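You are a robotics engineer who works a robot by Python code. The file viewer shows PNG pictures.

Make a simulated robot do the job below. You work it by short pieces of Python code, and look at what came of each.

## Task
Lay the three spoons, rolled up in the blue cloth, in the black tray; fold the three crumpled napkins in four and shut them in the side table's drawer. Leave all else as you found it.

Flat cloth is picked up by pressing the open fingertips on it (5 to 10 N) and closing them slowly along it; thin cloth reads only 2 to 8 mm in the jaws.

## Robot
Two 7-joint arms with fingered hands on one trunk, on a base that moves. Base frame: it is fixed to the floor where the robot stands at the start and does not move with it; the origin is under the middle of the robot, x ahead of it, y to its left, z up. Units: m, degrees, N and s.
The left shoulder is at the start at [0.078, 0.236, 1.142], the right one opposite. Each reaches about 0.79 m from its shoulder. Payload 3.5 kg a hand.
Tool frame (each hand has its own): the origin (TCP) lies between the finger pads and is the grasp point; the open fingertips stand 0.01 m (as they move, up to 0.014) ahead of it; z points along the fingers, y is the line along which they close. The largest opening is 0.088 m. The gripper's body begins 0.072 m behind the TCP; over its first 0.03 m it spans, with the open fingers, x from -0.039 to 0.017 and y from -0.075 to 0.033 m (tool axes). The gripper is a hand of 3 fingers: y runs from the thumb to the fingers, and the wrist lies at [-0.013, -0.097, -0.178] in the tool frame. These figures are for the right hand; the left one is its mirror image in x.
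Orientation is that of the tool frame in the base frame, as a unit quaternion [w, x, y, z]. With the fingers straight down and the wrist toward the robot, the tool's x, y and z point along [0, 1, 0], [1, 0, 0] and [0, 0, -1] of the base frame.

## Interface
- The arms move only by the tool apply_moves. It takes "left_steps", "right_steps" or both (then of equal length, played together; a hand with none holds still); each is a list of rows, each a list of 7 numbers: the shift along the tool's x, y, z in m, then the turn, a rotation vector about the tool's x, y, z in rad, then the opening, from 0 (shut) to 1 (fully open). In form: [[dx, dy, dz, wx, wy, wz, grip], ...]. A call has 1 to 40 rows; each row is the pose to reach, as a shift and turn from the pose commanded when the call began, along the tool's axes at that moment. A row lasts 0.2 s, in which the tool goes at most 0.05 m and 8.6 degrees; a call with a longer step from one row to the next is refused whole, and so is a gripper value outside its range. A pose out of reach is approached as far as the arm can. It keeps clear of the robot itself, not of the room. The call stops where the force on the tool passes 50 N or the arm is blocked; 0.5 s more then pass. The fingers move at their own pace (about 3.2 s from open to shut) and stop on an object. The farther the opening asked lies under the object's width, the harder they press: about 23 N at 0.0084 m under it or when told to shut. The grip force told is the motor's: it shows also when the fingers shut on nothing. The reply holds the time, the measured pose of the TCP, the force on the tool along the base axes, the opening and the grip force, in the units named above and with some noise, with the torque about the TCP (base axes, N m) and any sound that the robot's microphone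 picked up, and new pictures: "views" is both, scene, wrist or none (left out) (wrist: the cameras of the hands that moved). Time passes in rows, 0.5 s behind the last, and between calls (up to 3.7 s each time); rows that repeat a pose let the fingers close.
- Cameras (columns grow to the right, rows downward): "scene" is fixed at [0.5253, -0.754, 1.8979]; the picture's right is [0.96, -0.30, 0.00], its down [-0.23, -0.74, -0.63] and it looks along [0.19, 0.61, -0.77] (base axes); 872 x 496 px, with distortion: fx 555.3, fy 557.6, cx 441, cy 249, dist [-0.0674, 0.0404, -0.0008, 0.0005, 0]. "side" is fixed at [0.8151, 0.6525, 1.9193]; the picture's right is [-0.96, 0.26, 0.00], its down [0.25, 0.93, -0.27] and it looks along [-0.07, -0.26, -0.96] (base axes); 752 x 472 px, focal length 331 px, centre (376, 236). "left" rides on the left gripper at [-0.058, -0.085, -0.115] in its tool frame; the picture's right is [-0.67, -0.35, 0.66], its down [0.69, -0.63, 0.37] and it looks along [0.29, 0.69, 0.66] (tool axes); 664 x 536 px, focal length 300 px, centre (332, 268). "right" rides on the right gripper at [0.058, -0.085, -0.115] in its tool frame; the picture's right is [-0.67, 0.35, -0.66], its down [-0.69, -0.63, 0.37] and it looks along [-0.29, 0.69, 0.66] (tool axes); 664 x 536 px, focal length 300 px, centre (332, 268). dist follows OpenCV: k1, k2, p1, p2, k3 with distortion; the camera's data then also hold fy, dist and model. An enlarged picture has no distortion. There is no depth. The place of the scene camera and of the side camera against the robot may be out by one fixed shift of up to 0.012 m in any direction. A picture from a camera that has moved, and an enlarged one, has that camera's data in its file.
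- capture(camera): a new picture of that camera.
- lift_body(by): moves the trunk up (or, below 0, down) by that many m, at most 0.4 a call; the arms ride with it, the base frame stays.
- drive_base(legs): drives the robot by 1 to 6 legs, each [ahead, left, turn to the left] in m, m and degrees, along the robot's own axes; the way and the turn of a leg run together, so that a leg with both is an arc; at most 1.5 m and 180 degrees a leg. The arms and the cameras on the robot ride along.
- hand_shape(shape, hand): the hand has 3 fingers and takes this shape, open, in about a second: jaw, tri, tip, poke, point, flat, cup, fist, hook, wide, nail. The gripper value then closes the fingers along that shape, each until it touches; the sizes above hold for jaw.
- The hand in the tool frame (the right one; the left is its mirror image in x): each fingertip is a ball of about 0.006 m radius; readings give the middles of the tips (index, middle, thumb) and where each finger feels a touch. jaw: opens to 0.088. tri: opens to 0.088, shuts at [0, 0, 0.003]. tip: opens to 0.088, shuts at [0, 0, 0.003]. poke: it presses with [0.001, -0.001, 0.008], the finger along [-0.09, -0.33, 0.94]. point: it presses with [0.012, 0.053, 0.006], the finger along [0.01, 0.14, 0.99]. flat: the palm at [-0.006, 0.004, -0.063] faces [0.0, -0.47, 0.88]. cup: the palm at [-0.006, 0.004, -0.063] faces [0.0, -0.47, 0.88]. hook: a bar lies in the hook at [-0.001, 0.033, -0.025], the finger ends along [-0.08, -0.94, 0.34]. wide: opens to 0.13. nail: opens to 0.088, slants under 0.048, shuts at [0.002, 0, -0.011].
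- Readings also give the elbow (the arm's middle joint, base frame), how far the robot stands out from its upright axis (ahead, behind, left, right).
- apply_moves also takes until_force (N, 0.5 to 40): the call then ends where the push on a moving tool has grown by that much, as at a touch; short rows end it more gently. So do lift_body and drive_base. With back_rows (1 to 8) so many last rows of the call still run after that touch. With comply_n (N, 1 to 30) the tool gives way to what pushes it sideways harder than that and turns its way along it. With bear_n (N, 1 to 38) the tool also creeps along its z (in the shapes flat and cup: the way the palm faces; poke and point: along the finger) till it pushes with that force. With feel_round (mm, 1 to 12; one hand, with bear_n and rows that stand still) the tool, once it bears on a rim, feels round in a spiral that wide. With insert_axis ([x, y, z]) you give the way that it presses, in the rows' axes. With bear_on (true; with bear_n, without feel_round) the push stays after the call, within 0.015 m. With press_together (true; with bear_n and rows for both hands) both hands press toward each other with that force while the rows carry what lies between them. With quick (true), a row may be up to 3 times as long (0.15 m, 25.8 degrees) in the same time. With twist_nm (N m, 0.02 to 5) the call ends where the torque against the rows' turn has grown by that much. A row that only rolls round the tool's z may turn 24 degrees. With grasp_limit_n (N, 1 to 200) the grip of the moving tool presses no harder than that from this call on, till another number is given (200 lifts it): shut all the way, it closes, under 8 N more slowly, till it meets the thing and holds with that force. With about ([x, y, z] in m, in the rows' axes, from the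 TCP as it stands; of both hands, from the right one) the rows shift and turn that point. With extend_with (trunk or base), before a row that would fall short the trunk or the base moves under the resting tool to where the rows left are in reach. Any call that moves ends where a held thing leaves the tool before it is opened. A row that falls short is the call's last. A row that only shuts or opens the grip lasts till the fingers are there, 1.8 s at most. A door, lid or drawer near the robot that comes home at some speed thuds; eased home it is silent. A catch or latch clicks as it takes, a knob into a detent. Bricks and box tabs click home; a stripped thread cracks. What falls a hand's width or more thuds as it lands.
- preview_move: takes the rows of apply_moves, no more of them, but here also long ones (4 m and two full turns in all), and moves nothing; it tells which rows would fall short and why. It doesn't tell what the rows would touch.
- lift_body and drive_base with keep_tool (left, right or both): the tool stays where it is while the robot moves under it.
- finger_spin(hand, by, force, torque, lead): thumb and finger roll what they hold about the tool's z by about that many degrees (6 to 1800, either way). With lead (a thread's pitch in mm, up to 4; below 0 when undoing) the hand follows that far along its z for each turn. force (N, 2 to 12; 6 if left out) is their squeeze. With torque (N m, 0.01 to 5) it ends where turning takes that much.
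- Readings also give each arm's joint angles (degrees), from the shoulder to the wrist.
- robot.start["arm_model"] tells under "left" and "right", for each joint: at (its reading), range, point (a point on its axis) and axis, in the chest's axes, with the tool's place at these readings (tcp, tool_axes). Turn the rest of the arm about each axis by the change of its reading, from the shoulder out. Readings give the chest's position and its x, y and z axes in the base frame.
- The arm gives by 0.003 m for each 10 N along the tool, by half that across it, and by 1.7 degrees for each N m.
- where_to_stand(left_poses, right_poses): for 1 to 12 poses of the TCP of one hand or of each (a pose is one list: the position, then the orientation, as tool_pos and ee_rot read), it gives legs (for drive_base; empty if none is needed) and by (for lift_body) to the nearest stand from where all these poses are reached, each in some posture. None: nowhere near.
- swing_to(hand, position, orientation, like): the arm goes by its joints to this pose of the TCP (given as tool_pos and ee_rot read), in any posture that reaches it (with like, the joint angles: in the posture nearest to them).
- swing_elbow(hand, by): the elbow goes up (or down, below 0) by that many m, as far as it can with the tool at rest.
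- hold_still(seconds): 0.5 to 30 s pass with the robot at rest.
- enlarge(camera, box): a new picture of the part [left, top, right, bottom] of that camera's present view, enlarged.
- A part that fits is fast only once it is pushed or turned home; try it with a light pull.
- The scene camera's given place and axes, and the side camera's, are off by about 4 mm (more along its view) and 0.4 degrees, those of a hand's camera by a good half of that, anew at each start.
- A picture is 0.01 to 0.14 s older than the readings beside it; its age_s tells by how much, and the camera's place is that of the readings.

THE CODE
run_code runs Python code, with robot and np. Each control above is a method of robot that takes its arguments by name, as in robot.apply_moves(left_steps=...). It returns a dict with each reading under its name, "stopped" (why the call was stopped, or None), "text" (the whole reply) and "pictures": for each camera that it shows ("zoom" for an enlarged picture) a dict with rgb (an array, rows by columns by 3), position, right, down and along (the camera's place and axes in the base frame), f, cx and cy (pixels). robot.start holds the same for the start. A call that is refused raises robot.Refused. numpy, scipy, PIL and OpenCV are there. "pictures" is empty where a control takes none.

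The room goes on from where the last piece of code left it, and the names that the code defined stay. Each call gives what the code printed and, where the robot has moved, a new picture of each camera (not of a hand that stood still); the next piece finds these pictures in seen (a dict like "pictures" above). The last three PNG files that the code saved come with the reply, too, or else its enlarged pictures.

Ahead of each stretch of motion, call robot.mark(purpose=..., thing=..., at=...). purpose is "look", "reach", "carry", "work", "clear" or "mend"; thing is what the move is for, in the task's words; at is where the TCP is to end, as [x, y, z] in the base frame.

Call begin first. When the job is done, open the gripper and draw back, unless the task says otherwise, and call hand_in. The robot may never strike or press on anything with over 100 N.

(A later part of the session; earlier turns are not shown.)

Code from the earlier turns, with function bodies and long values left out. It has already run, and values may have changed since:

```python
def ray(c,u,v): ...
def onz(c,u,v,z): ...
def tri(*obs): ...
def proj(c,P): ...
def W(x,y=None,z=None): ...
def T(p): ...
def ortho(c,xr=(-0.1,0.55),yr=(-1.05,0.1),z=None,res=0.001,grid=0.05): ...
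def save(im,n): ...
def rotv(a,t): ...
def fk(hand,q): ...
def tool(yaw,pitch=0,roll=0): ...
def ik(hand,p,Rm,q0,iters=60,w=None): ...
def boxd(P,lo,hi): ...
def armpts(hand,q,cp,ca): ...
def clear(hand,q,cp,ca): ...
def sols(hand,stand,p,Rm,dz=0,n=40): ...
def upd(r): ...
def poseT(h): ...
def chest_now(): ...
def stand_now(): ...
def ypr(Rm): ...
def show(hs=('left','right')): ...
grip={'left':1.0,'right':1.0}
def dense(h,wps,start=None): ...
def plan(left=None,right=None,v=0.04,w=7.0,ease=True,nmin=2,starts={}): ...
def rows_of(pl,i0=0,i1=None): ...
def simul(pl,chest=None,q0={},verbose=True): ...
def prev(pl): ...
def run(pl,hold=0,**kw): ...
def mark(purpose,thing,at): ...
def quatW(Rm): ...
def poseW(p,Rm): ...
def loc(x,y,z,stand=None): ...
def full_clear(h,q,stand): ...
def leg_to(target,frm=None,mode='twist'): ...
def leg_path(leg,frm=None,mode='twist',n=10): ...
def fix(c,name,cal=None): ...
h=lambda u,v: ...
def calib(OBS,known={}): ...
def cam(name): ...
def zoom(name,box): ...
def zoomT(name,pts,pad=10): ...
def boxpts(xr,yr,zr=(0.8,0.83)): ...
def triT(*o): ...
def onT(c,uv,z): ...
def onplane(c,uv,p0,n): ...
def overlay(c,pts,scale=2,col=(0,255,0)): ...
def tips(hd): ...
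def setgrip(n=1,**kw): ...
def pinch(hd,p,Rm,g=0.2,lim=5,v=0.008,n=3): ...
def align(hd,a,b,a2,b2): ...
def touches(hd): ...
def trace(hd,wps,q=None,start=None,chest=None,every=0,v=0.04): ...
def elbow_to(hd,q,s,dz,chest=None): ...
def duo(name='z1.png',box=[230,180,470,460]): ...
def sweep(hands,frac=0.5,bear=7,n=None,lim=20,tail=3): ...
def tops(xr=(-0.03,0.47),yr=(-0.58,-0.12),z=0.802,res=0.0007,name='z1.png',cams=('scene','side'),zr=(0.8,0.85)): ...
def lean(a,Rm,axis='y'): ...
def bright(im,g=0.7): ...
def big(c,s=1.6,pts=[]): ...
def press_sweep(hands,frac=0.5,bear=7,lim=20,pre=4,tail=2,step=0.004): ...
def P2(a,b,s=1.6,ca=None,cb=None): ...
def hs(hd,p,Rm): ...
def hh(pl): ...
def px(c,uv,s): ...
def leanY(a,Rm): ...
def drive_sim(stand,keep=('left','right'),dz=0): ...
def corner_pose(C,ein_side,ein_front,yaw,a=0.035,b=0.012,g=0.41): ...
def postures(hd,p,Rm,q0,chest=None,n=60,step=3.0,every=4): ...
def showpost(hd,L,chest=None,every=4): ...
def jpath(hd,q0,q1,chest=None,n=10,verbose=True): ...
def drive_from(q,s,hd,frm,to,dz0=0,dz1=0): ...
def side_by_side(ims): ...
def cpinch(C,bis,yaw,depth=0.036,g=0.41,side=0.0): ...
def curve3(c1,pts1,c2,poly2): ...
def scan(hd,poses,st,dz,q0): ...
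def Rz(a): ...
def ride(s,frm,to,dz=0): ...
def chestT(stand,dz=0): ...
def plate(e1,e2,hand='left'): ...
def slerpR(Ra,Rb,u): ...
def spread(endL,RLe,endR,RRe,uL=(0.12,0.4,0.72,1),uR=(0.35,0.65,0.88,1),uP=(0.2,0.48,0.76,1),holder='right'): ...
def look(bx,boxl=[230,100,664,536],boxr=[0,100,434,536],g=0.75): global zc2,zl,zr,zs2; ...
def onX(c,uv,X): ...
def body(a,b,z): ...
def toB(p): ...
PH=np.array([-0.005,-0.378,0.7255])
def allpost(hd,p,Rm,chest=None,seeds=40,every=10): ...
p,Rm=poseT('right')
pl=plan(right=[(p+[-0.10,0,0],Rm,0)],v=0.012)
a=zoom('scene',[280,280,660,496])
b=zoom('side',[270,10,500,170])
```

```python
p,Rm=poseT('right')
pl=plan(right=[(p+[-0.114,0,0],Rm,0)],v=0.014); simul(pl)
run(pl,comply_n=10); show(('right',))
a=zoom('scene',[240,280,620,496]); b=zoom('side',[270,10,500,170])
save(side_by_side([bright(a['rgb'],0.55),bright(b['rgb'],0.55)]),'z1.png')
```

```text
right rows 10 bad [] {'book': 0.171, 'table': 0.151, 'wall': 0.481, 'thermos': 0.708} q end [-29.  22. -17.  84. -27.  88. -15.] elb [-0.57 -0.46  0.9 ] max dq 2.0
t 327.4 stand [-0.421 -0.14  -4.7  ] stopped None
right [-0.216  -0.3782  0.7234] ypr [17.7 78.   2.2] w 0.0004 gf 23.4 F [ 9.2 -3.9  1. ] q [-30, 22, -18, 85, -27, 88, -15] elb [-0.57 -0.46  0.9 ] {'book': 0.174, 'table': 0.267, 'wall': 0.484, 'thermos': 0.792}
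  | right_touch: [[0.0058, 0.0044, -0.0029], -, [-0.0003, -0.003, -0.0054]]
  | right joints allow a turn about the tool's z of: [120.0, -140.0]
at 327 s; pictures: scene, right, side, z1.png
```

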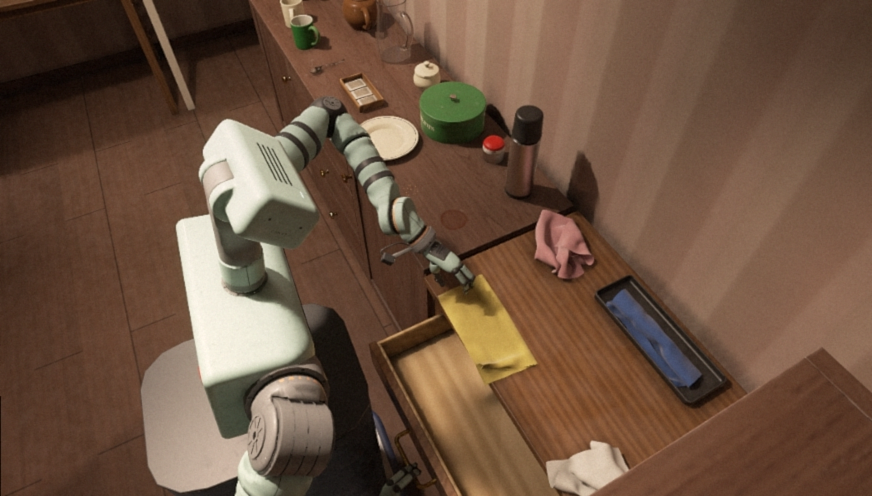

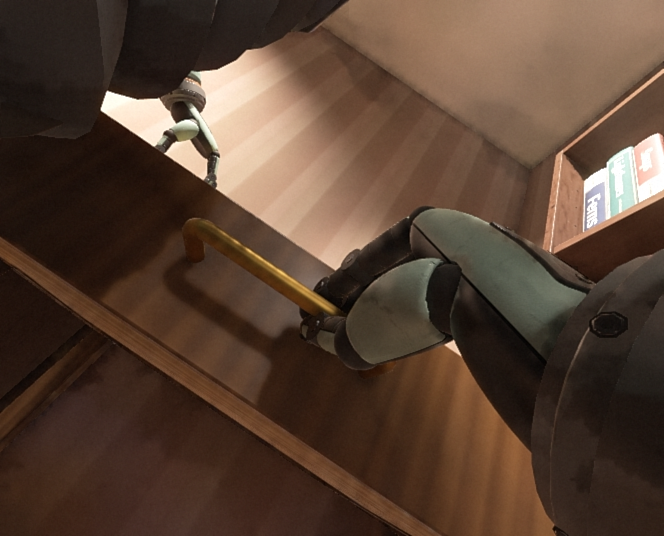

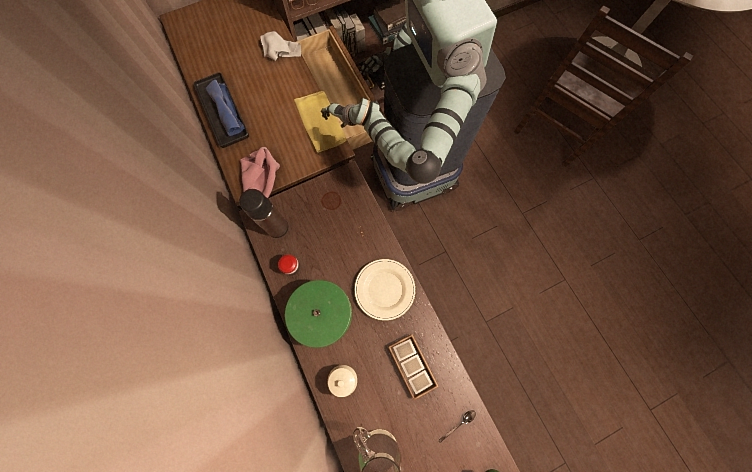

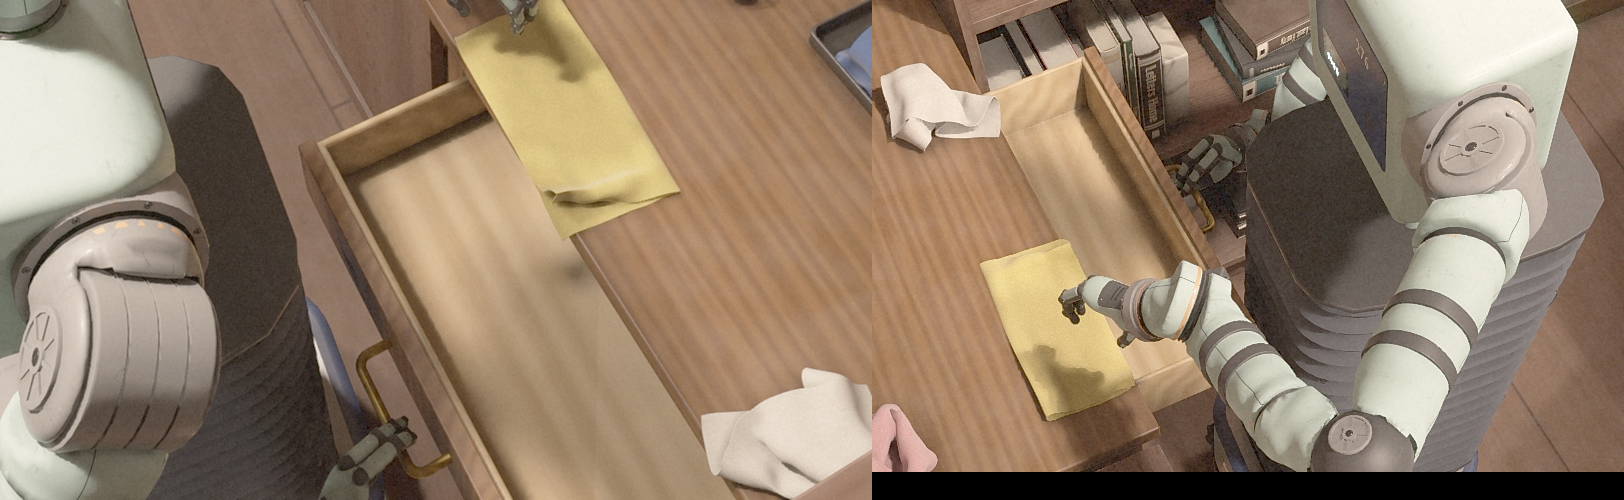

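```python
ch=chest_now()
F=allpost('right',[0.059,-0.19,0.8125],tool(88,0),every=0,seeds=25)
for f in F:
    if len(f)<200: print('fam',len(f)); showpost('right',f,ch,every=16)
print('slot C'); F2=allpost('right',[-0.085,-0.50,0.71],tool(90,5),every=0,seeds=25)
for f in F2:
    g=[q for q in f if clear('right',q,*ch)[0]['book']>0.015]
    print('fam',len(g)); showpost('right',g,ch,every=12)
```

```text
fam 103
0 [  45.   10.  -19.   85. -162.  112.   91.] [-0.18 -0.41  0.9 ] 0.228 0.053
16 [  53.   25.  -38.   85. -135.   91.  108.] [-0.15 -0.47  0.95] 0.168 0.053
32 [  66.   36.  -62.   86. -108.   67.  120.] [-0.12 -0.5   1.02] 0.133 0.053
48 [ 83.  41. -89.  86. -80.  45. 122.] [-0.09 -0.5   1.1 ] 0.135 0.053
64 [  98.   38. -111.   86.  -46.   31.  109.] [-0.08 -0.47  1.16] 0.165 0.053
80 [ 108.   33. -126.   85.  -10.   26.   84.] [-0.07 -0.44  1.19] 0.2 0.053
96 [ 115.   26. -140.   85.   25.   29.   57.] [-0.07 -0.39  1.22] 0.242 0.053
fam 136
0 [ 117.   22. -145.   85. -127.  -32. -116.] [-0.07 -0.37  1.23] 0.262 0.053
16 [ 110.   31. -131.   85. -164.  -26.  -92.] [-0.07 -0.42  1.2 ] 0.213 0.053
32 [ 110.   31. -131.   85. -164.  -26.  -92.] [-0.07 -0.42  1.2 ] 0.213 0.053
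48 [ 110.   31. -131.   85. -164.  -26.  -92.] [-0.07 -0.42  1.2 ] 0.213 0.053
64 [ 110.   31. -131.   85. -164.  -26.  -92.] [-0.07 -0.42  1.2 ] 0.213 0.053
80 [ 110.   31. -131.   85. -164.  -26.  -92.] [-0.07 -0.42  1.2 ] 0.213 0.053
96 [ 110.   31. -131.   85. -164.  -26.  -92.] [-0.07 -0.42  1.2 ] 0.213 0.053
112 [ 110.   31. -131.   85. -164.  -26.  -92.] [-0.07 -0.42  1.2 ] 0.213 0.053
128 [ 110.   31. -131.   85. -164.  -26.  -92.] [-0.07 -0.42  1.2 ] 0.213 0.053
fam 83
0 [  45.  -21.   18.   85.   69. -143.  -24.] [-0.21 -0.27  0.91] 0.255 0.053
16 [  43.    2.  -10.   84.   87. -122.  -16.] [-0.19 -0.37  0.89] 0.255 0.053
32 [ 52.  24. -37.  85.  98. -92. -18.] [-0.15 -0.46  0.94] 0.171 0.053
48 [ 68.  38. -66.  86. 110. -64. -24.] [-0.12 -0.5   1.03] 0.131 0.053
64 [ 87.  41. -95.  86. 129. -41. -39.] [-0.09 -0.49  1.11] 0.141 0.053
80 [ 101.   37. -116.   86.  158.  -28.  -63.] [-0.08 -0.46  1.17] 0.174 0.053
slot C
fam 33
0 [  12.   27.   15.   88. -162.  134.   34.] [-0.35 -0.52  0.87] 0.028 0.028
12 [  11.   38.    4.   88. -140.  117.   48.] [-0.36 -0.57  0.89] 0.028 0.028
24 [  11.   50.  -10.   88. -118.   99.   58.] [-0.35 -0.61  0.93] 0.027 0.028
fam 135
0 [  69.   -6.  112.   89.   22. -162. -101.] [-0.12 -0.34  0.96] 0.028 0.028
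12 [  69.   -6.  112.   89.   22. -162. -101.] [-0.12 -0.34  0.96] 0.028 0.028
24 [  69.   -6.  112.   89.   22. -162. -101.] [-0.12 -0.34  0.96] 0.028 0.028
36 [  69.   -6.  112.   89.   22. -162. -101.] [-0.12 -0.34  0.96] 0.028 0.028
48 [  69.   -6.  112.   89.   22. -162. -101.] [-0.12 -0.34  0.96] 0.028 0.028
60 [  69.   -6.  112.   89.   22. -162. -101.] [-0.12 -0.34  0.96] 0.028 0.028
72 [  69.   -6.  112.   89.   22. -162. -101.] [-0.12 -0.34  0.96] 0.028 0.028
84 [  69.   -6.  112.   89.   22. -162. -101.] [-0.12 -0.34  0.96] 0.028 0.028
96 [  69.   -6.  112.   89.   22. -162. -101.] [-0.12 -0.34  0.96] 0.028 0.028
108 [  74.   -3.  120.   89.    3. -149. -117.] [-0.11 -0.35  0.99] 0.028 0.028
120 [  81.    2.  132.   89.  -19. -132. -133.] [-0.09 -0.36  1.02] 0.028 0.028
132 [  88.   10.  145.   89.  -42. -115. -147.] [-0.07 -0.39  1.06] 0.028 0.028
fam 5
0 [  88.   66. -145.   89. -149.  -48. -141.] [-0.17 -0.61  1.15] 0.026 0.028
fam 36
0 [  17.   15.   28.   88.  124. -162.  -31.] [-0.32 -0.47  0.85] 0.028 0.028
12 [  13.   24.   18.   88.  118. -141.  -43.] [-0.34 -0.51  0.86] 0.028 0.028
24 [  11.   39.    2.   88.  119. -115.  -55.] [-0.36 -0.57  0.9 ] 0.028 0.028
fam 144
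0 [ 69.  -6. 112.  89.  57. 162. -66.] [-0.12 -0.34  0.96] 0.028 0.028
12 [ 69.  -6. 112.  89.  57. 162. -66.] [-0.12 -0.34  0.96] 0.028 0.028
24 [ 69.  -6. 112.  89.  57. 162. -66.] [-0.12 -0.34  0.96] 0.028 0.028
36 [ 69.  -6. 112.  89.  57. 162. -66.] [-0.12 -0.34  0.96] 0.028 0.028
48 [ 69.  -6. 112.  89.  57. 162. -66.] [-0.12 -0.34  0.96] 0.028 0.028
60 [ 69.  -6. 112.  89.  57. 162. -66.] [-0.12 -0.34  0.96] 0.028 0.028
72 [ 69.  -6. 112.  89.  57. 162. -66.] [-0.12 -0.34  0.96] 0.028 0.028
84 [ 69.  -6. 112.  89.  57. 162. -66.] [-0.12 -0.34  0.96] 0.028 0.028
96 [ 69.  -6. 112.  89.  57. 162. -66.] [-0.12 -0.34  0.96] 0.028 0.028
108 [ 69.  -6. 112.  89.  57. 162. -66.] [-0.12 -0.34  0.96] 0.028 0.028
120 [ 69.  -6. 112.  89.  57. 162. -66.] [-0.12 -0.34  0.96] 0.028 0.028
132 [ 79.   0. 128.  89.  63. 137. -52.] [-0.09 -0.36  1.01] 0.028 0.028
at 327 s; pictures: none, as the robot has not moved
```

```python
def drawer_clear(pl):
    out={}
    for hd,(pp,rr,gg) in pl.items():
        m=9
        for i in range(len(pp)):
            S,r_=hs(hd,pp[i],rr[i].as_matrix())
            for lo,hi in (([-0.192,-0.63,0.68],[-0.161,-0.085,0.77]),([-0.17,-0.102,0.68],[0.05,-0.09,0.765]),([-0.17,-0.625,0.68],[0.05,-0.612,0.765]),([0,-1,0.77],[0.47,2,0.80])):
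                m=min(m,float((boxd(S[:8],lo,hi)-r_[:8]).min()))
        out[hd]=round(m,3)
    print('drawer/table clearance',out)
p,Rm=poseT('right'); pL,RL=poseT('left')
RP=tool(-12,30)
wr=[(p-Rm[:,2]*0.035,Rm,0.4),(np.array([-0.262,-0.40,0.80]),tool(20,68),0.45),(np.array([-0.20,-0.38,0.89]),tool(28,45),0.5),(np.array([-0.06,-0.29,0.905]),tool(55,18),0.55),(np.array([0.059,-0.19,0.86]),tool(88,0),0.55)]
wl=[(pL+[0.004,0.002,0.002],RL,0.55),(np.array([0.06,-0.09,0.895]),tool(-45,18),0.5),(np.array([0.14,-0.07,0.90]),tool(-32,24),0.45),(np.array([0.23,-0.065,0.895]),tool(-20,28),0.4),(np.array([0.305,-0.075,0.865]),RP,0.35)]
grip['right']=0.4
pl=plan(right=wr,left=wl,v=[0.02,0.04,0.045,0.045,0.04]); simul(pl); hh(pl); drawer_clear(pl)
trace('right',wr,every=2); trace('left',wl,every=3); grip['right']=0
```

```text
left rows 20 bad [] {'book': 0.584, 'table': 0.078, 'wall': 0.2, 'thermos': 0.161} q end [ 71.  38. -71.  71.  18. -46.  94.] elb [-0.05  0.17  1.04] max dq 5.0
right rows 20 bad [8, 9, 10, 11, 12, 13] {'book': -0.042, 'table': 0.1, 'wall': 0.268, 'thermos': 0.395} q end [ 75.  41. -68.  90. 115. -64. -20.] elb [-0.11 -0.51  1.07] max dq 24.0
hand-hand 0.075 lowest body {'left': 0.855, 'right': 0.615}
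drawer/table clearance {'left': 0.055, 'right': 0.028}
    0 [-29.  22. -17.  84. -27.  88. -15.] [-0.57 -0.46  0.9 ] 0.173
    2 [-36.  25. -16.  90. -26.  88. -14.] [-0.6  -0.47  0.93] 0.164
    4 [-52.  34. -10. 118. -16.  62.  -2.] [-0.65 -0.5   1.01] 0.138
    6 [-57.  45.  -3. 140.  -4.  30.  12.] [-0.64 -0.54  1.05] 0.093
    8 [-48.  60.   1. 142.   7.   2.  27.] [-0.58 -0.61  1.06] 0.026
    10 [-19.  78.  -9. 142.  24. -19.  39.] [-0.45 -0.67  1.07] -0.034
    12 [ 27.  80. -39. 142.  55. -33.  32.] [-0.32 -0.67  1.07] -0.036
    14 [ 54.  71. -56. 131.  80. -41.  15.] [-0.23 -0.64  1.08] -0.006
    16 [ 67.  58. -64. 114.  99. -50.  -3.] [-0.16 -0.59  1.07] 0.043
    18 [ 74.  45. -67.  95. 113. -61. -18.] [-0.12 -0.53  1.07] 0.106
right book -0.042 elbow-table 0.197 bad 6 q [ 75.  41. -68.  90. 115. -64. -20.] elb [-0.11 -0.51  1.07]
    0 [ 77.  65. -85. 128.  38. -41.  72.] [-0.09  0.28  1.12] 0.584
    3 [ 72.  66. -79. 125.  34. -46.  81.] [-0.1   0.29  1.11] 0.607
    6 [ 70.  58. -73. 106.  27. -50.  90.] [-0.09  0.27  1.08] 0.608
    9 [ 71.  41. -71.  77.  19. -47.  93.] [-0.06  0.19  1.05] 0.597
left book 0.584 elbow-table 0.151 bad 0 q [ 71.  38. -71.  71.  18. -46.  94.] elb [-0.05  0.17  1.04]
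at 327 s; pictures: none, as the robot has not moved
```

```python
wr=[(p-Rm[:,2]*0.035,Rm,0.4),(np.array([-0.243,-0.385,0.815]),tool(18,80),0.45),(np.array([-0.14,-0.35,0.865]),tool(22,72),0.5),(np.array([-0.02,-0.29,0.885]),tool(35,45),0.55),(np.array([0.045,-0.215,0.875]),tool(65,15),0.55),(np.array([0.059,-0.19,0.85]),tool(88,0),0.55)]
wl=[(pL+[0.004,0.002,0.002],RL,0.55),(np.array([0.05,-0.095,0.893]),tool(-48,17),0.5),(np.array([0.12,-0.075,0.90]),tool(-36,22),0.45),(np.array([0.20,-0.065,0.895]),tool(-24,27),0.4),(np.array([0.27,-0.068,0.882]),tool(-15,29),0.36),(np.array([0.305,-0.075,0.865]),RP,0.35)]
grip['right']=0.4
pl=plan(right=wr,left=wl,v=[0.02,0.04,0.045,0.045,0.045,0.04]); simul(pl); hh(pl); drawer_clear(pl)
trace('right',wr,every=2); grip['right']=0
```

```text
left rows 25 bad [] {'book': 0.584, 'table': 0.078, 'wall': 0.2, 'thermos': 0.161} q end [ 71.  38. -71.  71.  18. -46.  94.] elb [-0.05  0.17  1.04] max dq 3.0
right rows 25 bad [] {'book': 0.011, 'table': 0.09, 'wall': 0.321, 'thermos': 0.395} q end [ 84.  43. -83.  89. 122. -52. -28.] elb [-0.1  -0.51  1.1 ] max dq 16.0
hand-hand 0.072 lowest body {'left': 0.855, 'right': 0.615}
drawer/table clearance {'left': 0.055, 'right': 0.028}
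    0 [-29.  22. -17.  84. -27.  88. -15.] [-0.57 -0.46  0.9 ] 0.173
    2 [-35.  24. -17.  88. -27.  91. -16.] [-0.59 -0.47  0.92] 0.168
    4 [-44.  27. -14. 109. -21.  78. -11.] [-0.63 -0.47  0.96] 0.166
    6 [-38.  29. -14. 122. -12.  50.   0.] [-0.6  -0.49  0.94] 0.149
    8 [-26.  34. -16. 130.  -4.  20.  13.] [-0.55 -0.52  0.91] 0.113
    10 [ -7.  43. -21. 134.   8. -10.  28.] [-0.45 -0.57  0.91] 0.061
    12 [ 14.  53. -32. 131.  23. -26.  36.] [-0.35 -0.61  0.94] 0.022
    14 [ 38.  60. -48. 125.  40. -29.  34.] [-0.26 -0.62  1.  ] 0.011
    16 [ 62.  61. -69. 117.  64. -27.  22.] [-0.18 -0.61  1.07] 0.03
    18 [ 81.  56. -85. 107.  97. -27.  -5.] [-0.13 -0.57  1.12] 0.066
    20 [ 83.  49. -84.  96. 116. -41. -23.] [-0.11 -0.53  1.11] 0.101
    22 [ 84.  43. -84.  89. 123. -51. -29.] [-0.1  -0.51  1.11] 0.126
right book 0.011 elbow-table 0.201 bad 0 q [ 84.  43. -84.  89. 123. -51. -29.] elb [-0.1  -0.51  1.11]
at 327 s; pictures: none, as the robot has not moved
```

```python
grip['right']=0.4
wr=[(p-Rm[:,2]*0.035,Rm,0.4),(np.array([-0.243,-0.385,0.815]),tool(14,80),0.45),(np.array([-0.14,-0.345,0.865]),tool(8,74),0.5),(np.array([-0.02,-0.28,0.885]),tool(12,52),0.55),(np.array([0.05,-0.215,0.88]),tool(42,22),0.55),(np.array([0.059,-0.19,0.85]),tool(88,0),0.55)]
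trace('right',wr,every=2)
q1,s1=trace('right',wr[:3])
for qq in ([55,28,-45,85,101,-84,-19],[60,30,-50,86,-120,78,115]):
    q2,ok=ik('right',ch[1].T@(wr[-1][0]-ch[0]),ch[1].T@wr[-1][1],np.array(qq,float),iters=100); print(q2.round(0),ok); jpath('right',q1,q2,ch)
grip['right']=0
```

```text
0 [-29.  22. -17.  84. -27.  88. -15.] [-0.57 -0.46  0.9 ] 0.173
    2 [-35.  24. -16.  88. -27.  91. -16.] [-0.59 -0.46  0.92] 0.17
    4 [-45.  23. -14. 109. -20.  78. -14.] [-0.63 -0.45  0.96] 0.184
    6 [-42.  18. -15. 122. -12.  52.  -9.] [-0.62 -0.43  0.94] 0.205
    8 [-33.  13. -18. 130.  -6.  20.  -3.] [-0.58 -0.41  0.89] 0.222
    10 [-17.   7. -21. 134.   2. -17.   6.] [-0.5  -0.4   0.85] 0.237
    12 [ -3.  11. -21. 133.  15. -42.  12.] [-0.43 -0.42  0.83] 0.21
    14 [ 12.  16. -21. 128.  32. -60.  17.] [-0.35 -0.45  0.84] 0.181
    16 [ 24.  21. -22. 122.  50. -72.  19.] [-0.28 -0.47  0.86] 0.161
    18 [ 33.  25. -24. 115.  65. -78.  15.] [-0.24 -0.49  0.89] 0.145
    20 [ 41.  27. -28. 108.  79. -81.   7.] [-0.2  -0.49  0.91] 0.141
    22 [ 48.  27. -32.  99.  91. -87.  -2.] [-0.17 -0.49  0.94] 0.148
    24 [ 54.  26. -36.  90. 100. -94. -11.] [-0.15 -0.47  0.96] 0.161
right book 0.141 elbow-table 0.14 bad 0 q [ 55.  26. -36.  88. 102. -95. -12.] elb [-0.14 -0.47  0.96]
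right book 0.17 elbow-table 0.419 bad 0 q [-38.  14. -17. 125. -10.  40.  -8.] elb [-0.6  -0.41  0.92]
[ 59.  31. -44.  89. 105. -87. -14.] True
0.0 [-0.14  -0.345  0.865] [ 8. 74.  0.] 0.771 [-0.6  -0.41  0.92]
0.1 [-0.094 -0.328  0.837] [ 3. 68.  8.] 0.764 [-0.56 -0.43  0.89]
0.2 [-0.052 -0.301  0.814] [ 6. 61. 11.] 0.763 [-0.51 -0.45  0.86]
0.3 [-0.018 -0.268  0.795] [14. 54. 10.] 0.767 [-0.46 -0.46  0.85]
0.4 [ 0.008 -0.234  0.782] [23. 47.  9.] 0.759 [-0.41 -0.47  0.84]
0.5 [ 0.025 -0.204  0.775] [34. 40.  7.] 0.758 [-0.36 -0.48  0.85]
0.6 [ 0.036 -0.182  0.774] [46. 32.  5.] 0.761 [-0.3  -0.49  0.86]
0.7 [ 0.042 -0.169  0.78 ] [57. 24.  3.] 0.767 [-0.25 -0.49  0.88]
0.8 [ 0.047 -0.167  0.794] [68. 16.  1.] 0.781 [-0.21 -0.49  0.91]
0.9 [ 0.052 -0.175  0.817] [78.  8.  0.] 0.804 [-0.17 -0.49  0.94]
1.0 [ 0.059 -0.19   0.85 ] [88.  0. -0.] 0.837 [-0.13 -0.49  0.98]
{'book': 0.143, 'table': -0.014, 'wall': 0.356, 'thermos': 0.395} low 0.758
[  62.   33.  -49.   89. -120.   82.  118.] True
0.0 [-0.14  -0.345  0.865] [ 8. 74.  0.] 0.771 [-0.6  -0.41  0.92]
0.1 [-0.117 -0.292  0.884] [15. 81.  8.] 0.764 [-0.56 -0.43  0.89]
0.2 [-0.106 -0.24   0.898] [ 48.  86. -10.] 0.764 [-0.51 -0.45  0.86]
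0.3 [-0.104 -0.193  0.903] [102.  84. -49.] 0.769 [-0.46 -0.47  0.85]
0.4 [-0.106 -0.156  0.898] [112.  78. -43.] 0.781 [-0.41 -0.48  0.84]
0.5 [-0.106 -0.131  0.884] [111.  70. -29.] 0.798 [-0.35 -0.49  0.85]
0.6 [-0.098 -0.12   0.864] [109.  59. -16.] 0.819 [-0.3  -0.5   0.86]
0.7 [-0.078 -0.122  0.844] [107.  45.  -6.] 0.823 [-0.25 -0.5   0.89]
0.8 [-0.043 -0.136  0.831] [103.  30.  -0.] 0.818 [-0.2  -0.5   0.92]
0.9 [ 0.003 -0.16   0.831] [97. 14.  2.] 0.818 [-0.16 -0.5   0.95]
1.0 [ 0.059 -0.19   0.85 ] [88.  0. -0.] 0.837 [-0.13 -0.5   1.  ]
{'book': 0.135, 'table': 0.042, 'wall': 0.356, 'thermos': 0.395} low 0.764
at 327 s; pictures: none, as the robot has not moved
```

```python
mark('clear',"side table's drawer",p-Rm[:,2]*0.035)
setgrip(1,right=0.4)
p,Rm=poseT('right')
wr[0]=(p-Rm[:,2]*0.035,Rm,0.4)
pl=plan(right=wr,left=wl,v=[0.02,0.04,0.045,0.045,0.045,0.04]); simul(pl); hh(pl); drawer_clear(pl)
mark('reach','yellow napkin',wr[-1][0])
run(pl); show()
o=tops(xr=(-0.2,0.2),yr=(-0.40,-0.02),res=0.0006,name='z1.png')
```

```text
left rows 27 bad [] {'book': 0.584, 'table': 0.078, 'wall': 0.199, 'thermos': 0.16} q end [ 71.  38. -71.  71.  18. -45.  93.] elb [-0.06  0.17  1.04] max dq 5.0
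right rows 27 bad [] {'book': 0.141, 'table': 0.09, 'wall': 0.356, 'thermos': 0.395} q end [ 55.  26. -36.  88. 102. -95. -12.] elb [-0.14 -0.47  0.96] max dq 20.0
hand-hand 0.069 lowest body {'left': 0.855, 'right': 0.614}
drawer/table clearance {'left': 0.055, 'right': 0.026}
t 336.9 stand [-0.421 -0.14  -4.7  ] stopped None
left [ 0.3046 -0.0755  0.8647] ypr [-11.9  29.6  -0.2] w 0.0306 gf 0.0 F [-0.7  0.1 -0.8] q [71, 39, -69, 73, 18, -47, 93] elb [-0.06  0.18  1.04] {'book': 0.595, 'table': 0.081, 'wall': 0.202, 'thermos': 0.161}
right [ 0.0526 -0.1895  0.8526] ypr [88.2 -0.  -0.3] w 0.0479 gf 0.1 F [-0.7 -1.1 -2. ] q [55, 27, -37, 92, 102, -95, -10] elb [-0.14 -0.48  0.96] {'book': 0.159, 'table': 0.095, 'wall': 0.366, 'thermos': 0.4}
  | left joints allow a turn about the tool's z of: [90.0, -90.0]
  | right joints allow a turn about the tool's z of: [130.0, -220.0]
at 337 s; pictures: scene, right, left, side, z1.png
```

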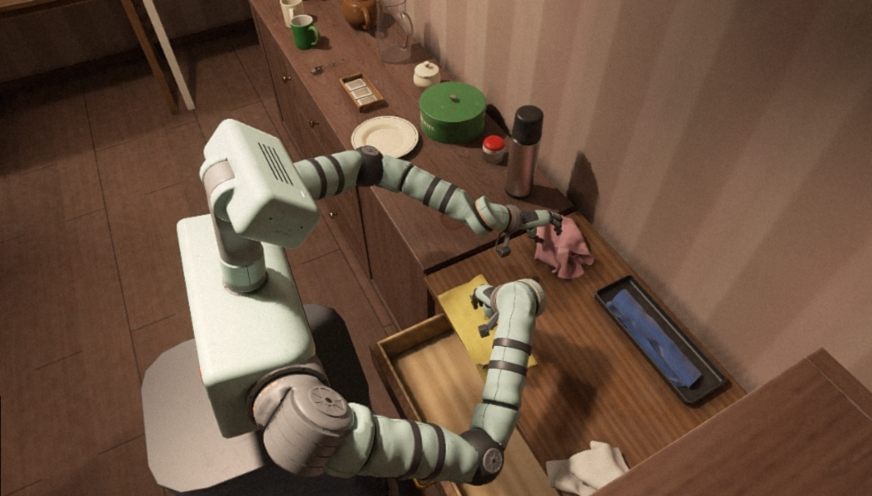

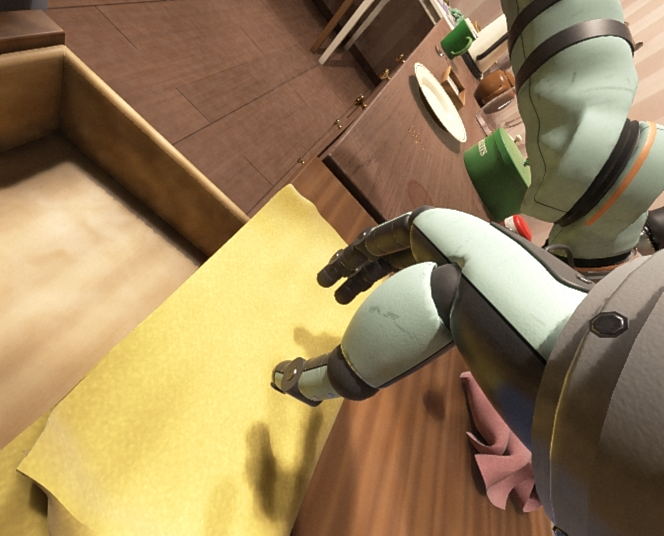

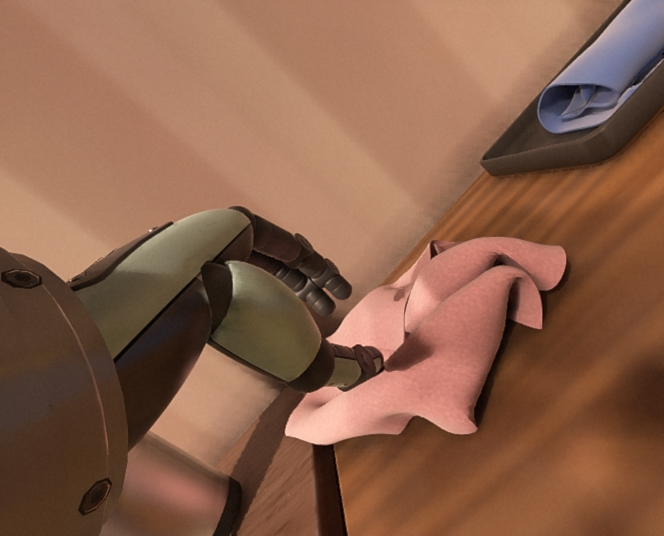

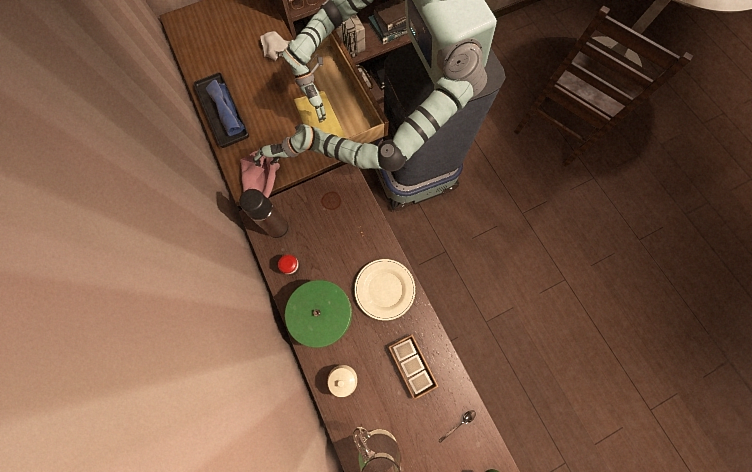

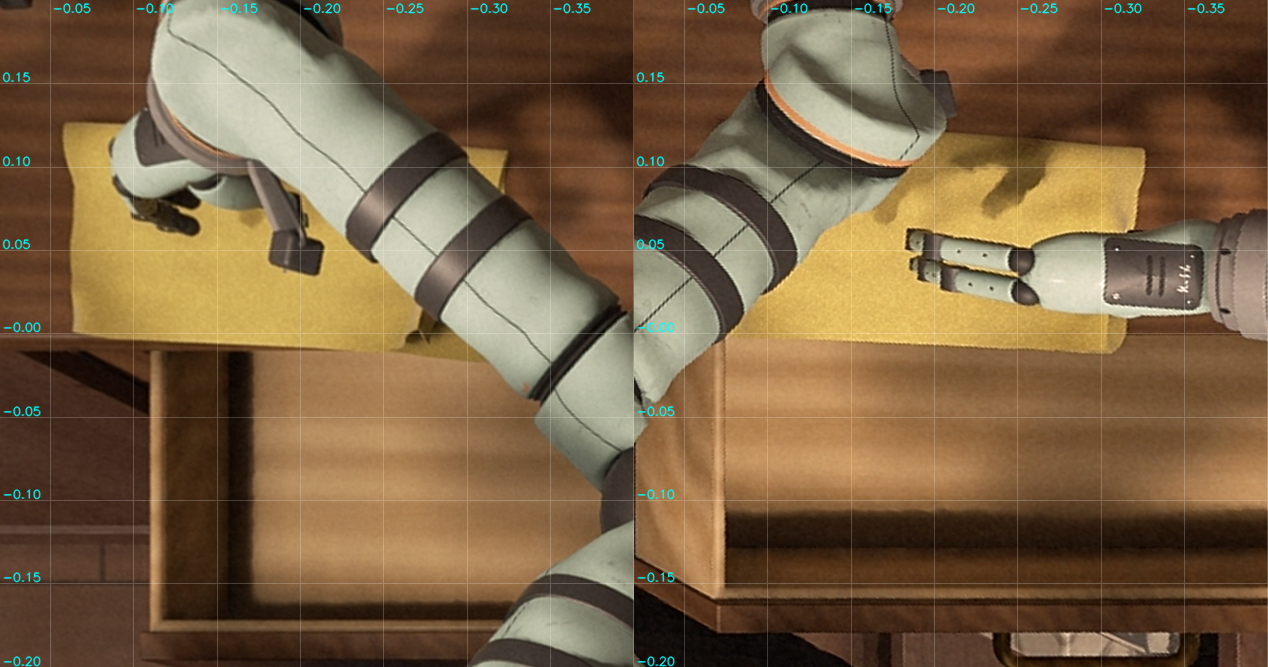

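```python
cr=cam('right'); print([onT(cr,uv,0.804).round(3) for uv in [(290,184),(345,240),(20,470),(100,365),(200,268),(300,515),(335,420)]])
```

```text
[array([-0.   , -0.067,  0.804]), array([ 0.069, -0.065,  0.804]), array([-0.002, -0.283,  0.804]), array([-0.007, -0.245,  0.804]), array([-0.005, -0.18 ,  0.804]), array([ 0.118, -0.256,  0.804]), array([ 0.121, -0.204,  0.804])]
at 337 s; pictures: none, as the robot has not moved
```

```python
PC=np.array([0.057,-0.191,0.8138]); RC=tool(87.5,0)
pl=plan(right=[(PC+[0,0,0.012],RC,0.54),(PC,RC,0.54)],v=[0.015,0.008])
mark('reach','yellow napkin',PC)
run(pl)
mark('work','yellow napkin',PC)
press_sweep(['right'],0.0,bear=9,lim=15); show(('right',))
look(boxpts((-0.03,0.15),(-0.34,-0.04),(0.8,0.84)),boxl=[280,20,664,420],boxr=[0,120,440,536])
```

```text
[('right', array([ 0.0568, -0.1907,  0.8103]), [-0.1, -1.8, 11.4])]
t 344.0 stand [-0.421 -0.14  -4.7  ] stopped None
right [ 0.0563 -0.1902  0.809 ] ypr [87.7  0.4  0.3] w 0.0112 gf 14.5 F [0.2 0.4 9.3] q [51, 24, -38, 86, 98, -91, -17] elb [-0.16 -0.47  0.94] {'book': 0.168, 'table': 0.051, 'wall': 0.361, 'thermos': 0.398}
  | right joints allow a turn about the tool's z of: [120.0, -140.0]
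at 344 s; pictures: scene, right, side, z1.png, z2.png
```

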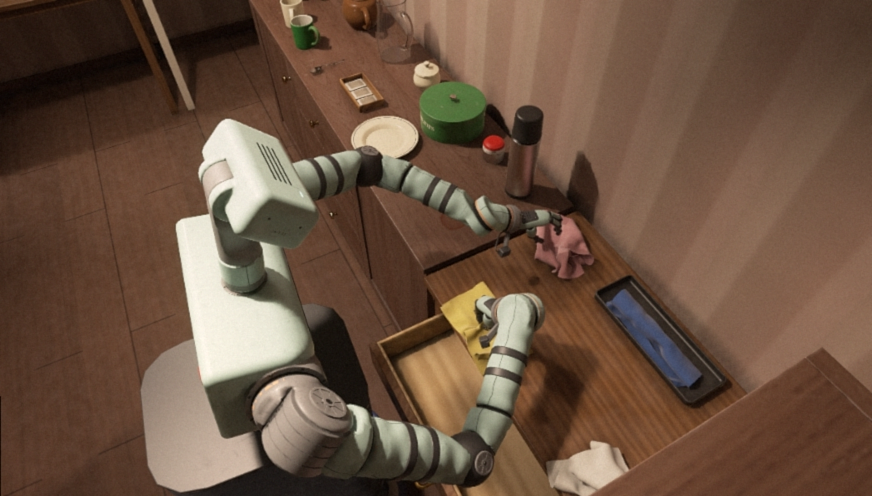

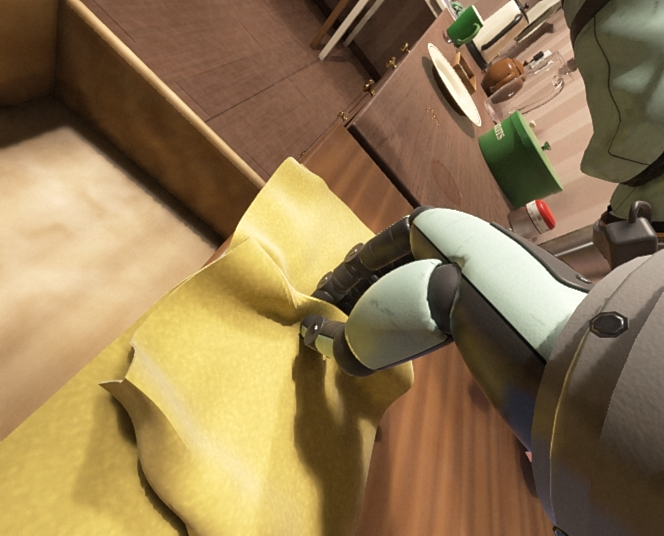

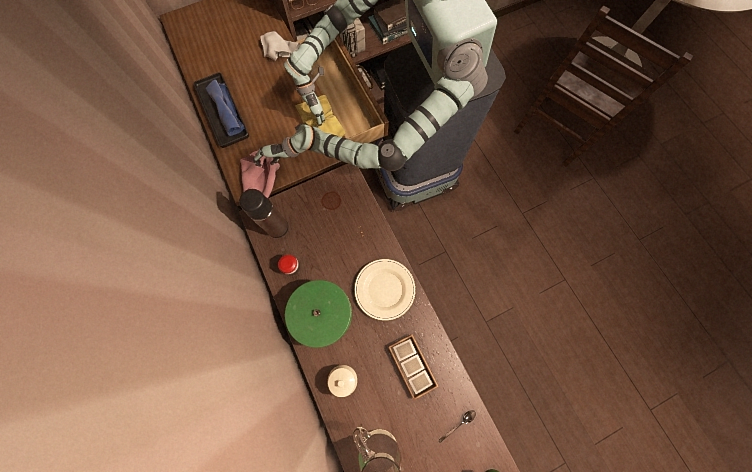

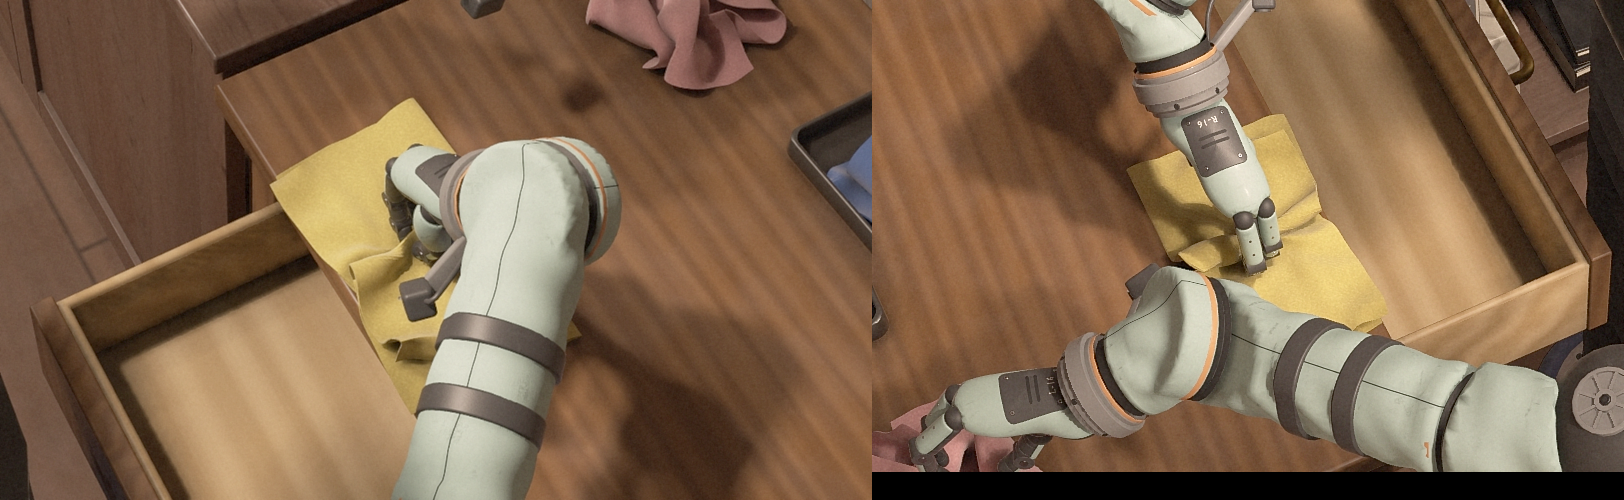

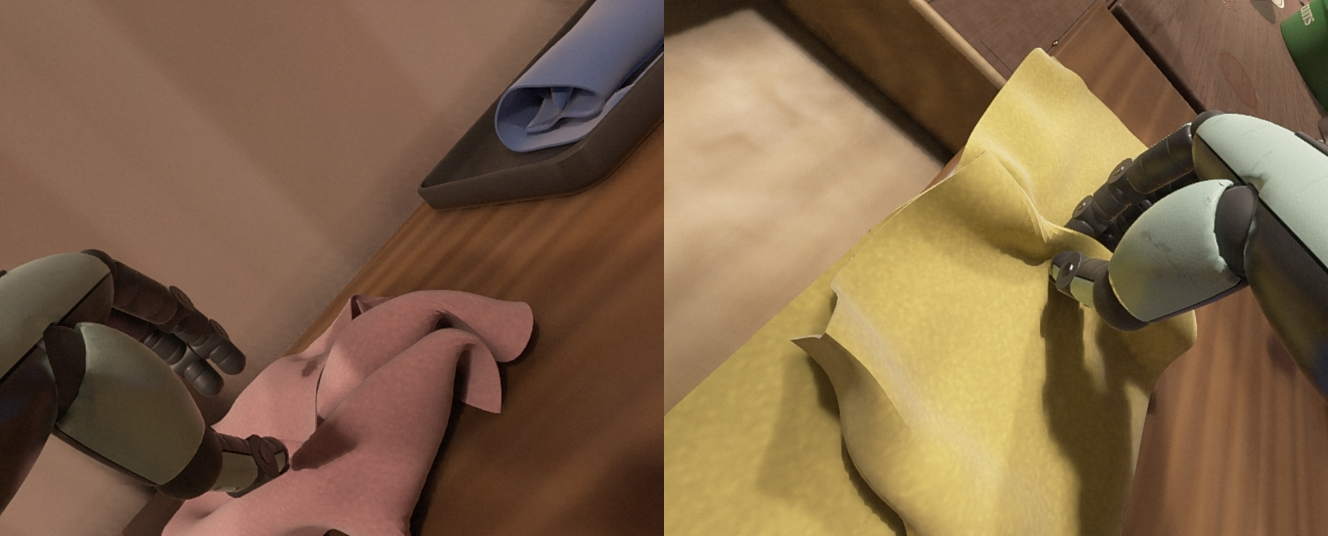

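```python
a=zoomT('scene',boxpts((-0.02,0.04),(-0.24,-0.15),(0.8,0.83)),pad=2); b=zoom('right',[120,190,330,360]); c=zoomT('side',boxpts((-0.02,0.13),(-0.32,-0.15),(0.8,0.82)),pad=2)
save(side_by_side([bright(a['rgb'],0.8),b['rgb']]),'z1.png'); save(bright(c['rgb'],0.8),'z2.png')
```

```text
at 344 s; pictures: z1.png, z2.png
```

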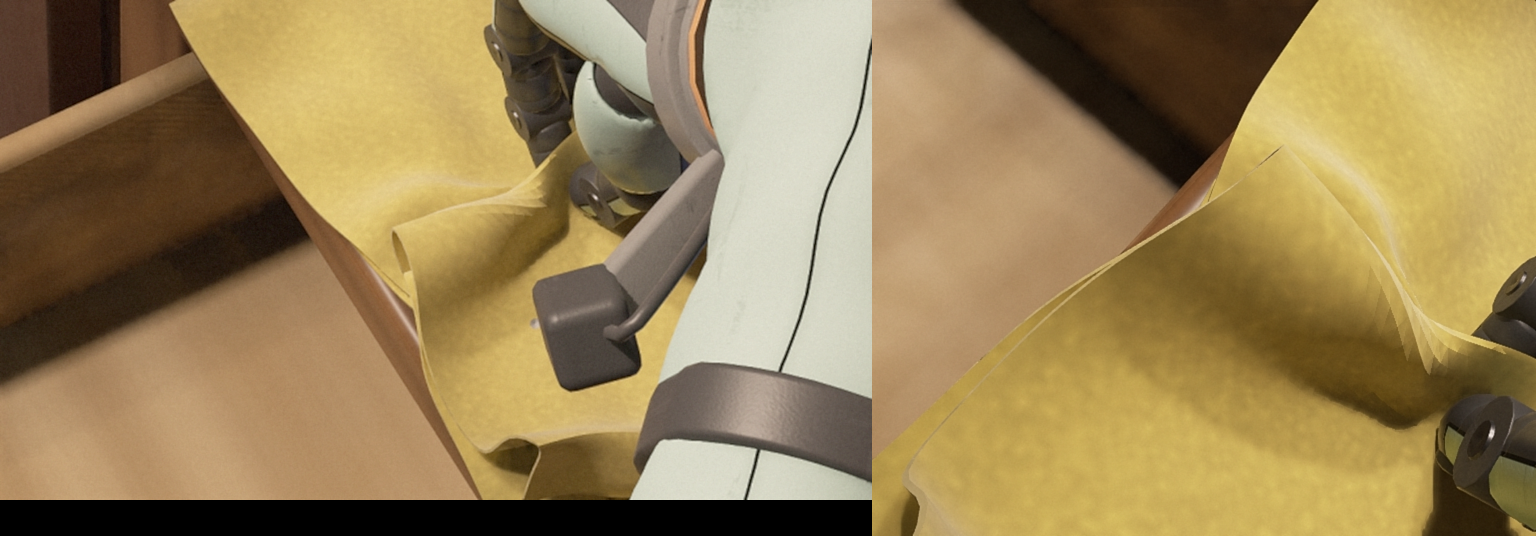

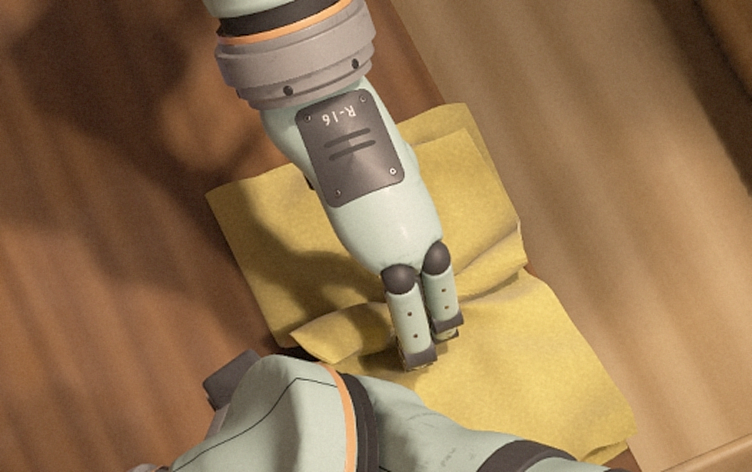

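```python
p,Rm=poseT('right')
pl=plan(right=[(np.array([p[0],p[1],0.865]),Rm,0)],v=0.012)
mark('carry','yellow napkin',[p[0],p[1],0.95])
run(pl); show(('right',))
look(boxpts((-0.03,0.15),(-0.30,-0.08),(0.8,0.87)),boxl=[280,20,664,420],boxr=[0,120,440,536])
```

```text
t 345.9 stand [-0.421 -0.14  -4.7  ] stopped None
right [ 0.0563 -0.1907  0.8604] ypr [87.6  0.1  0.4] w 0.0043 gf 14.9 F [-0.4 -1.6 -3. ] q [56, 28, -38, 91, 104, -95, -9] elb [-0.14 -0.48  0.97] {'book': 0.157, 'table': 0.103, 'wall': 0.361, 'thermos': 0.398}
  | right joints allow a turn about the tool's z of: [130.0, -220.0]
at 346 s; pictures: scene, right, side, z1.png, z2.png
```

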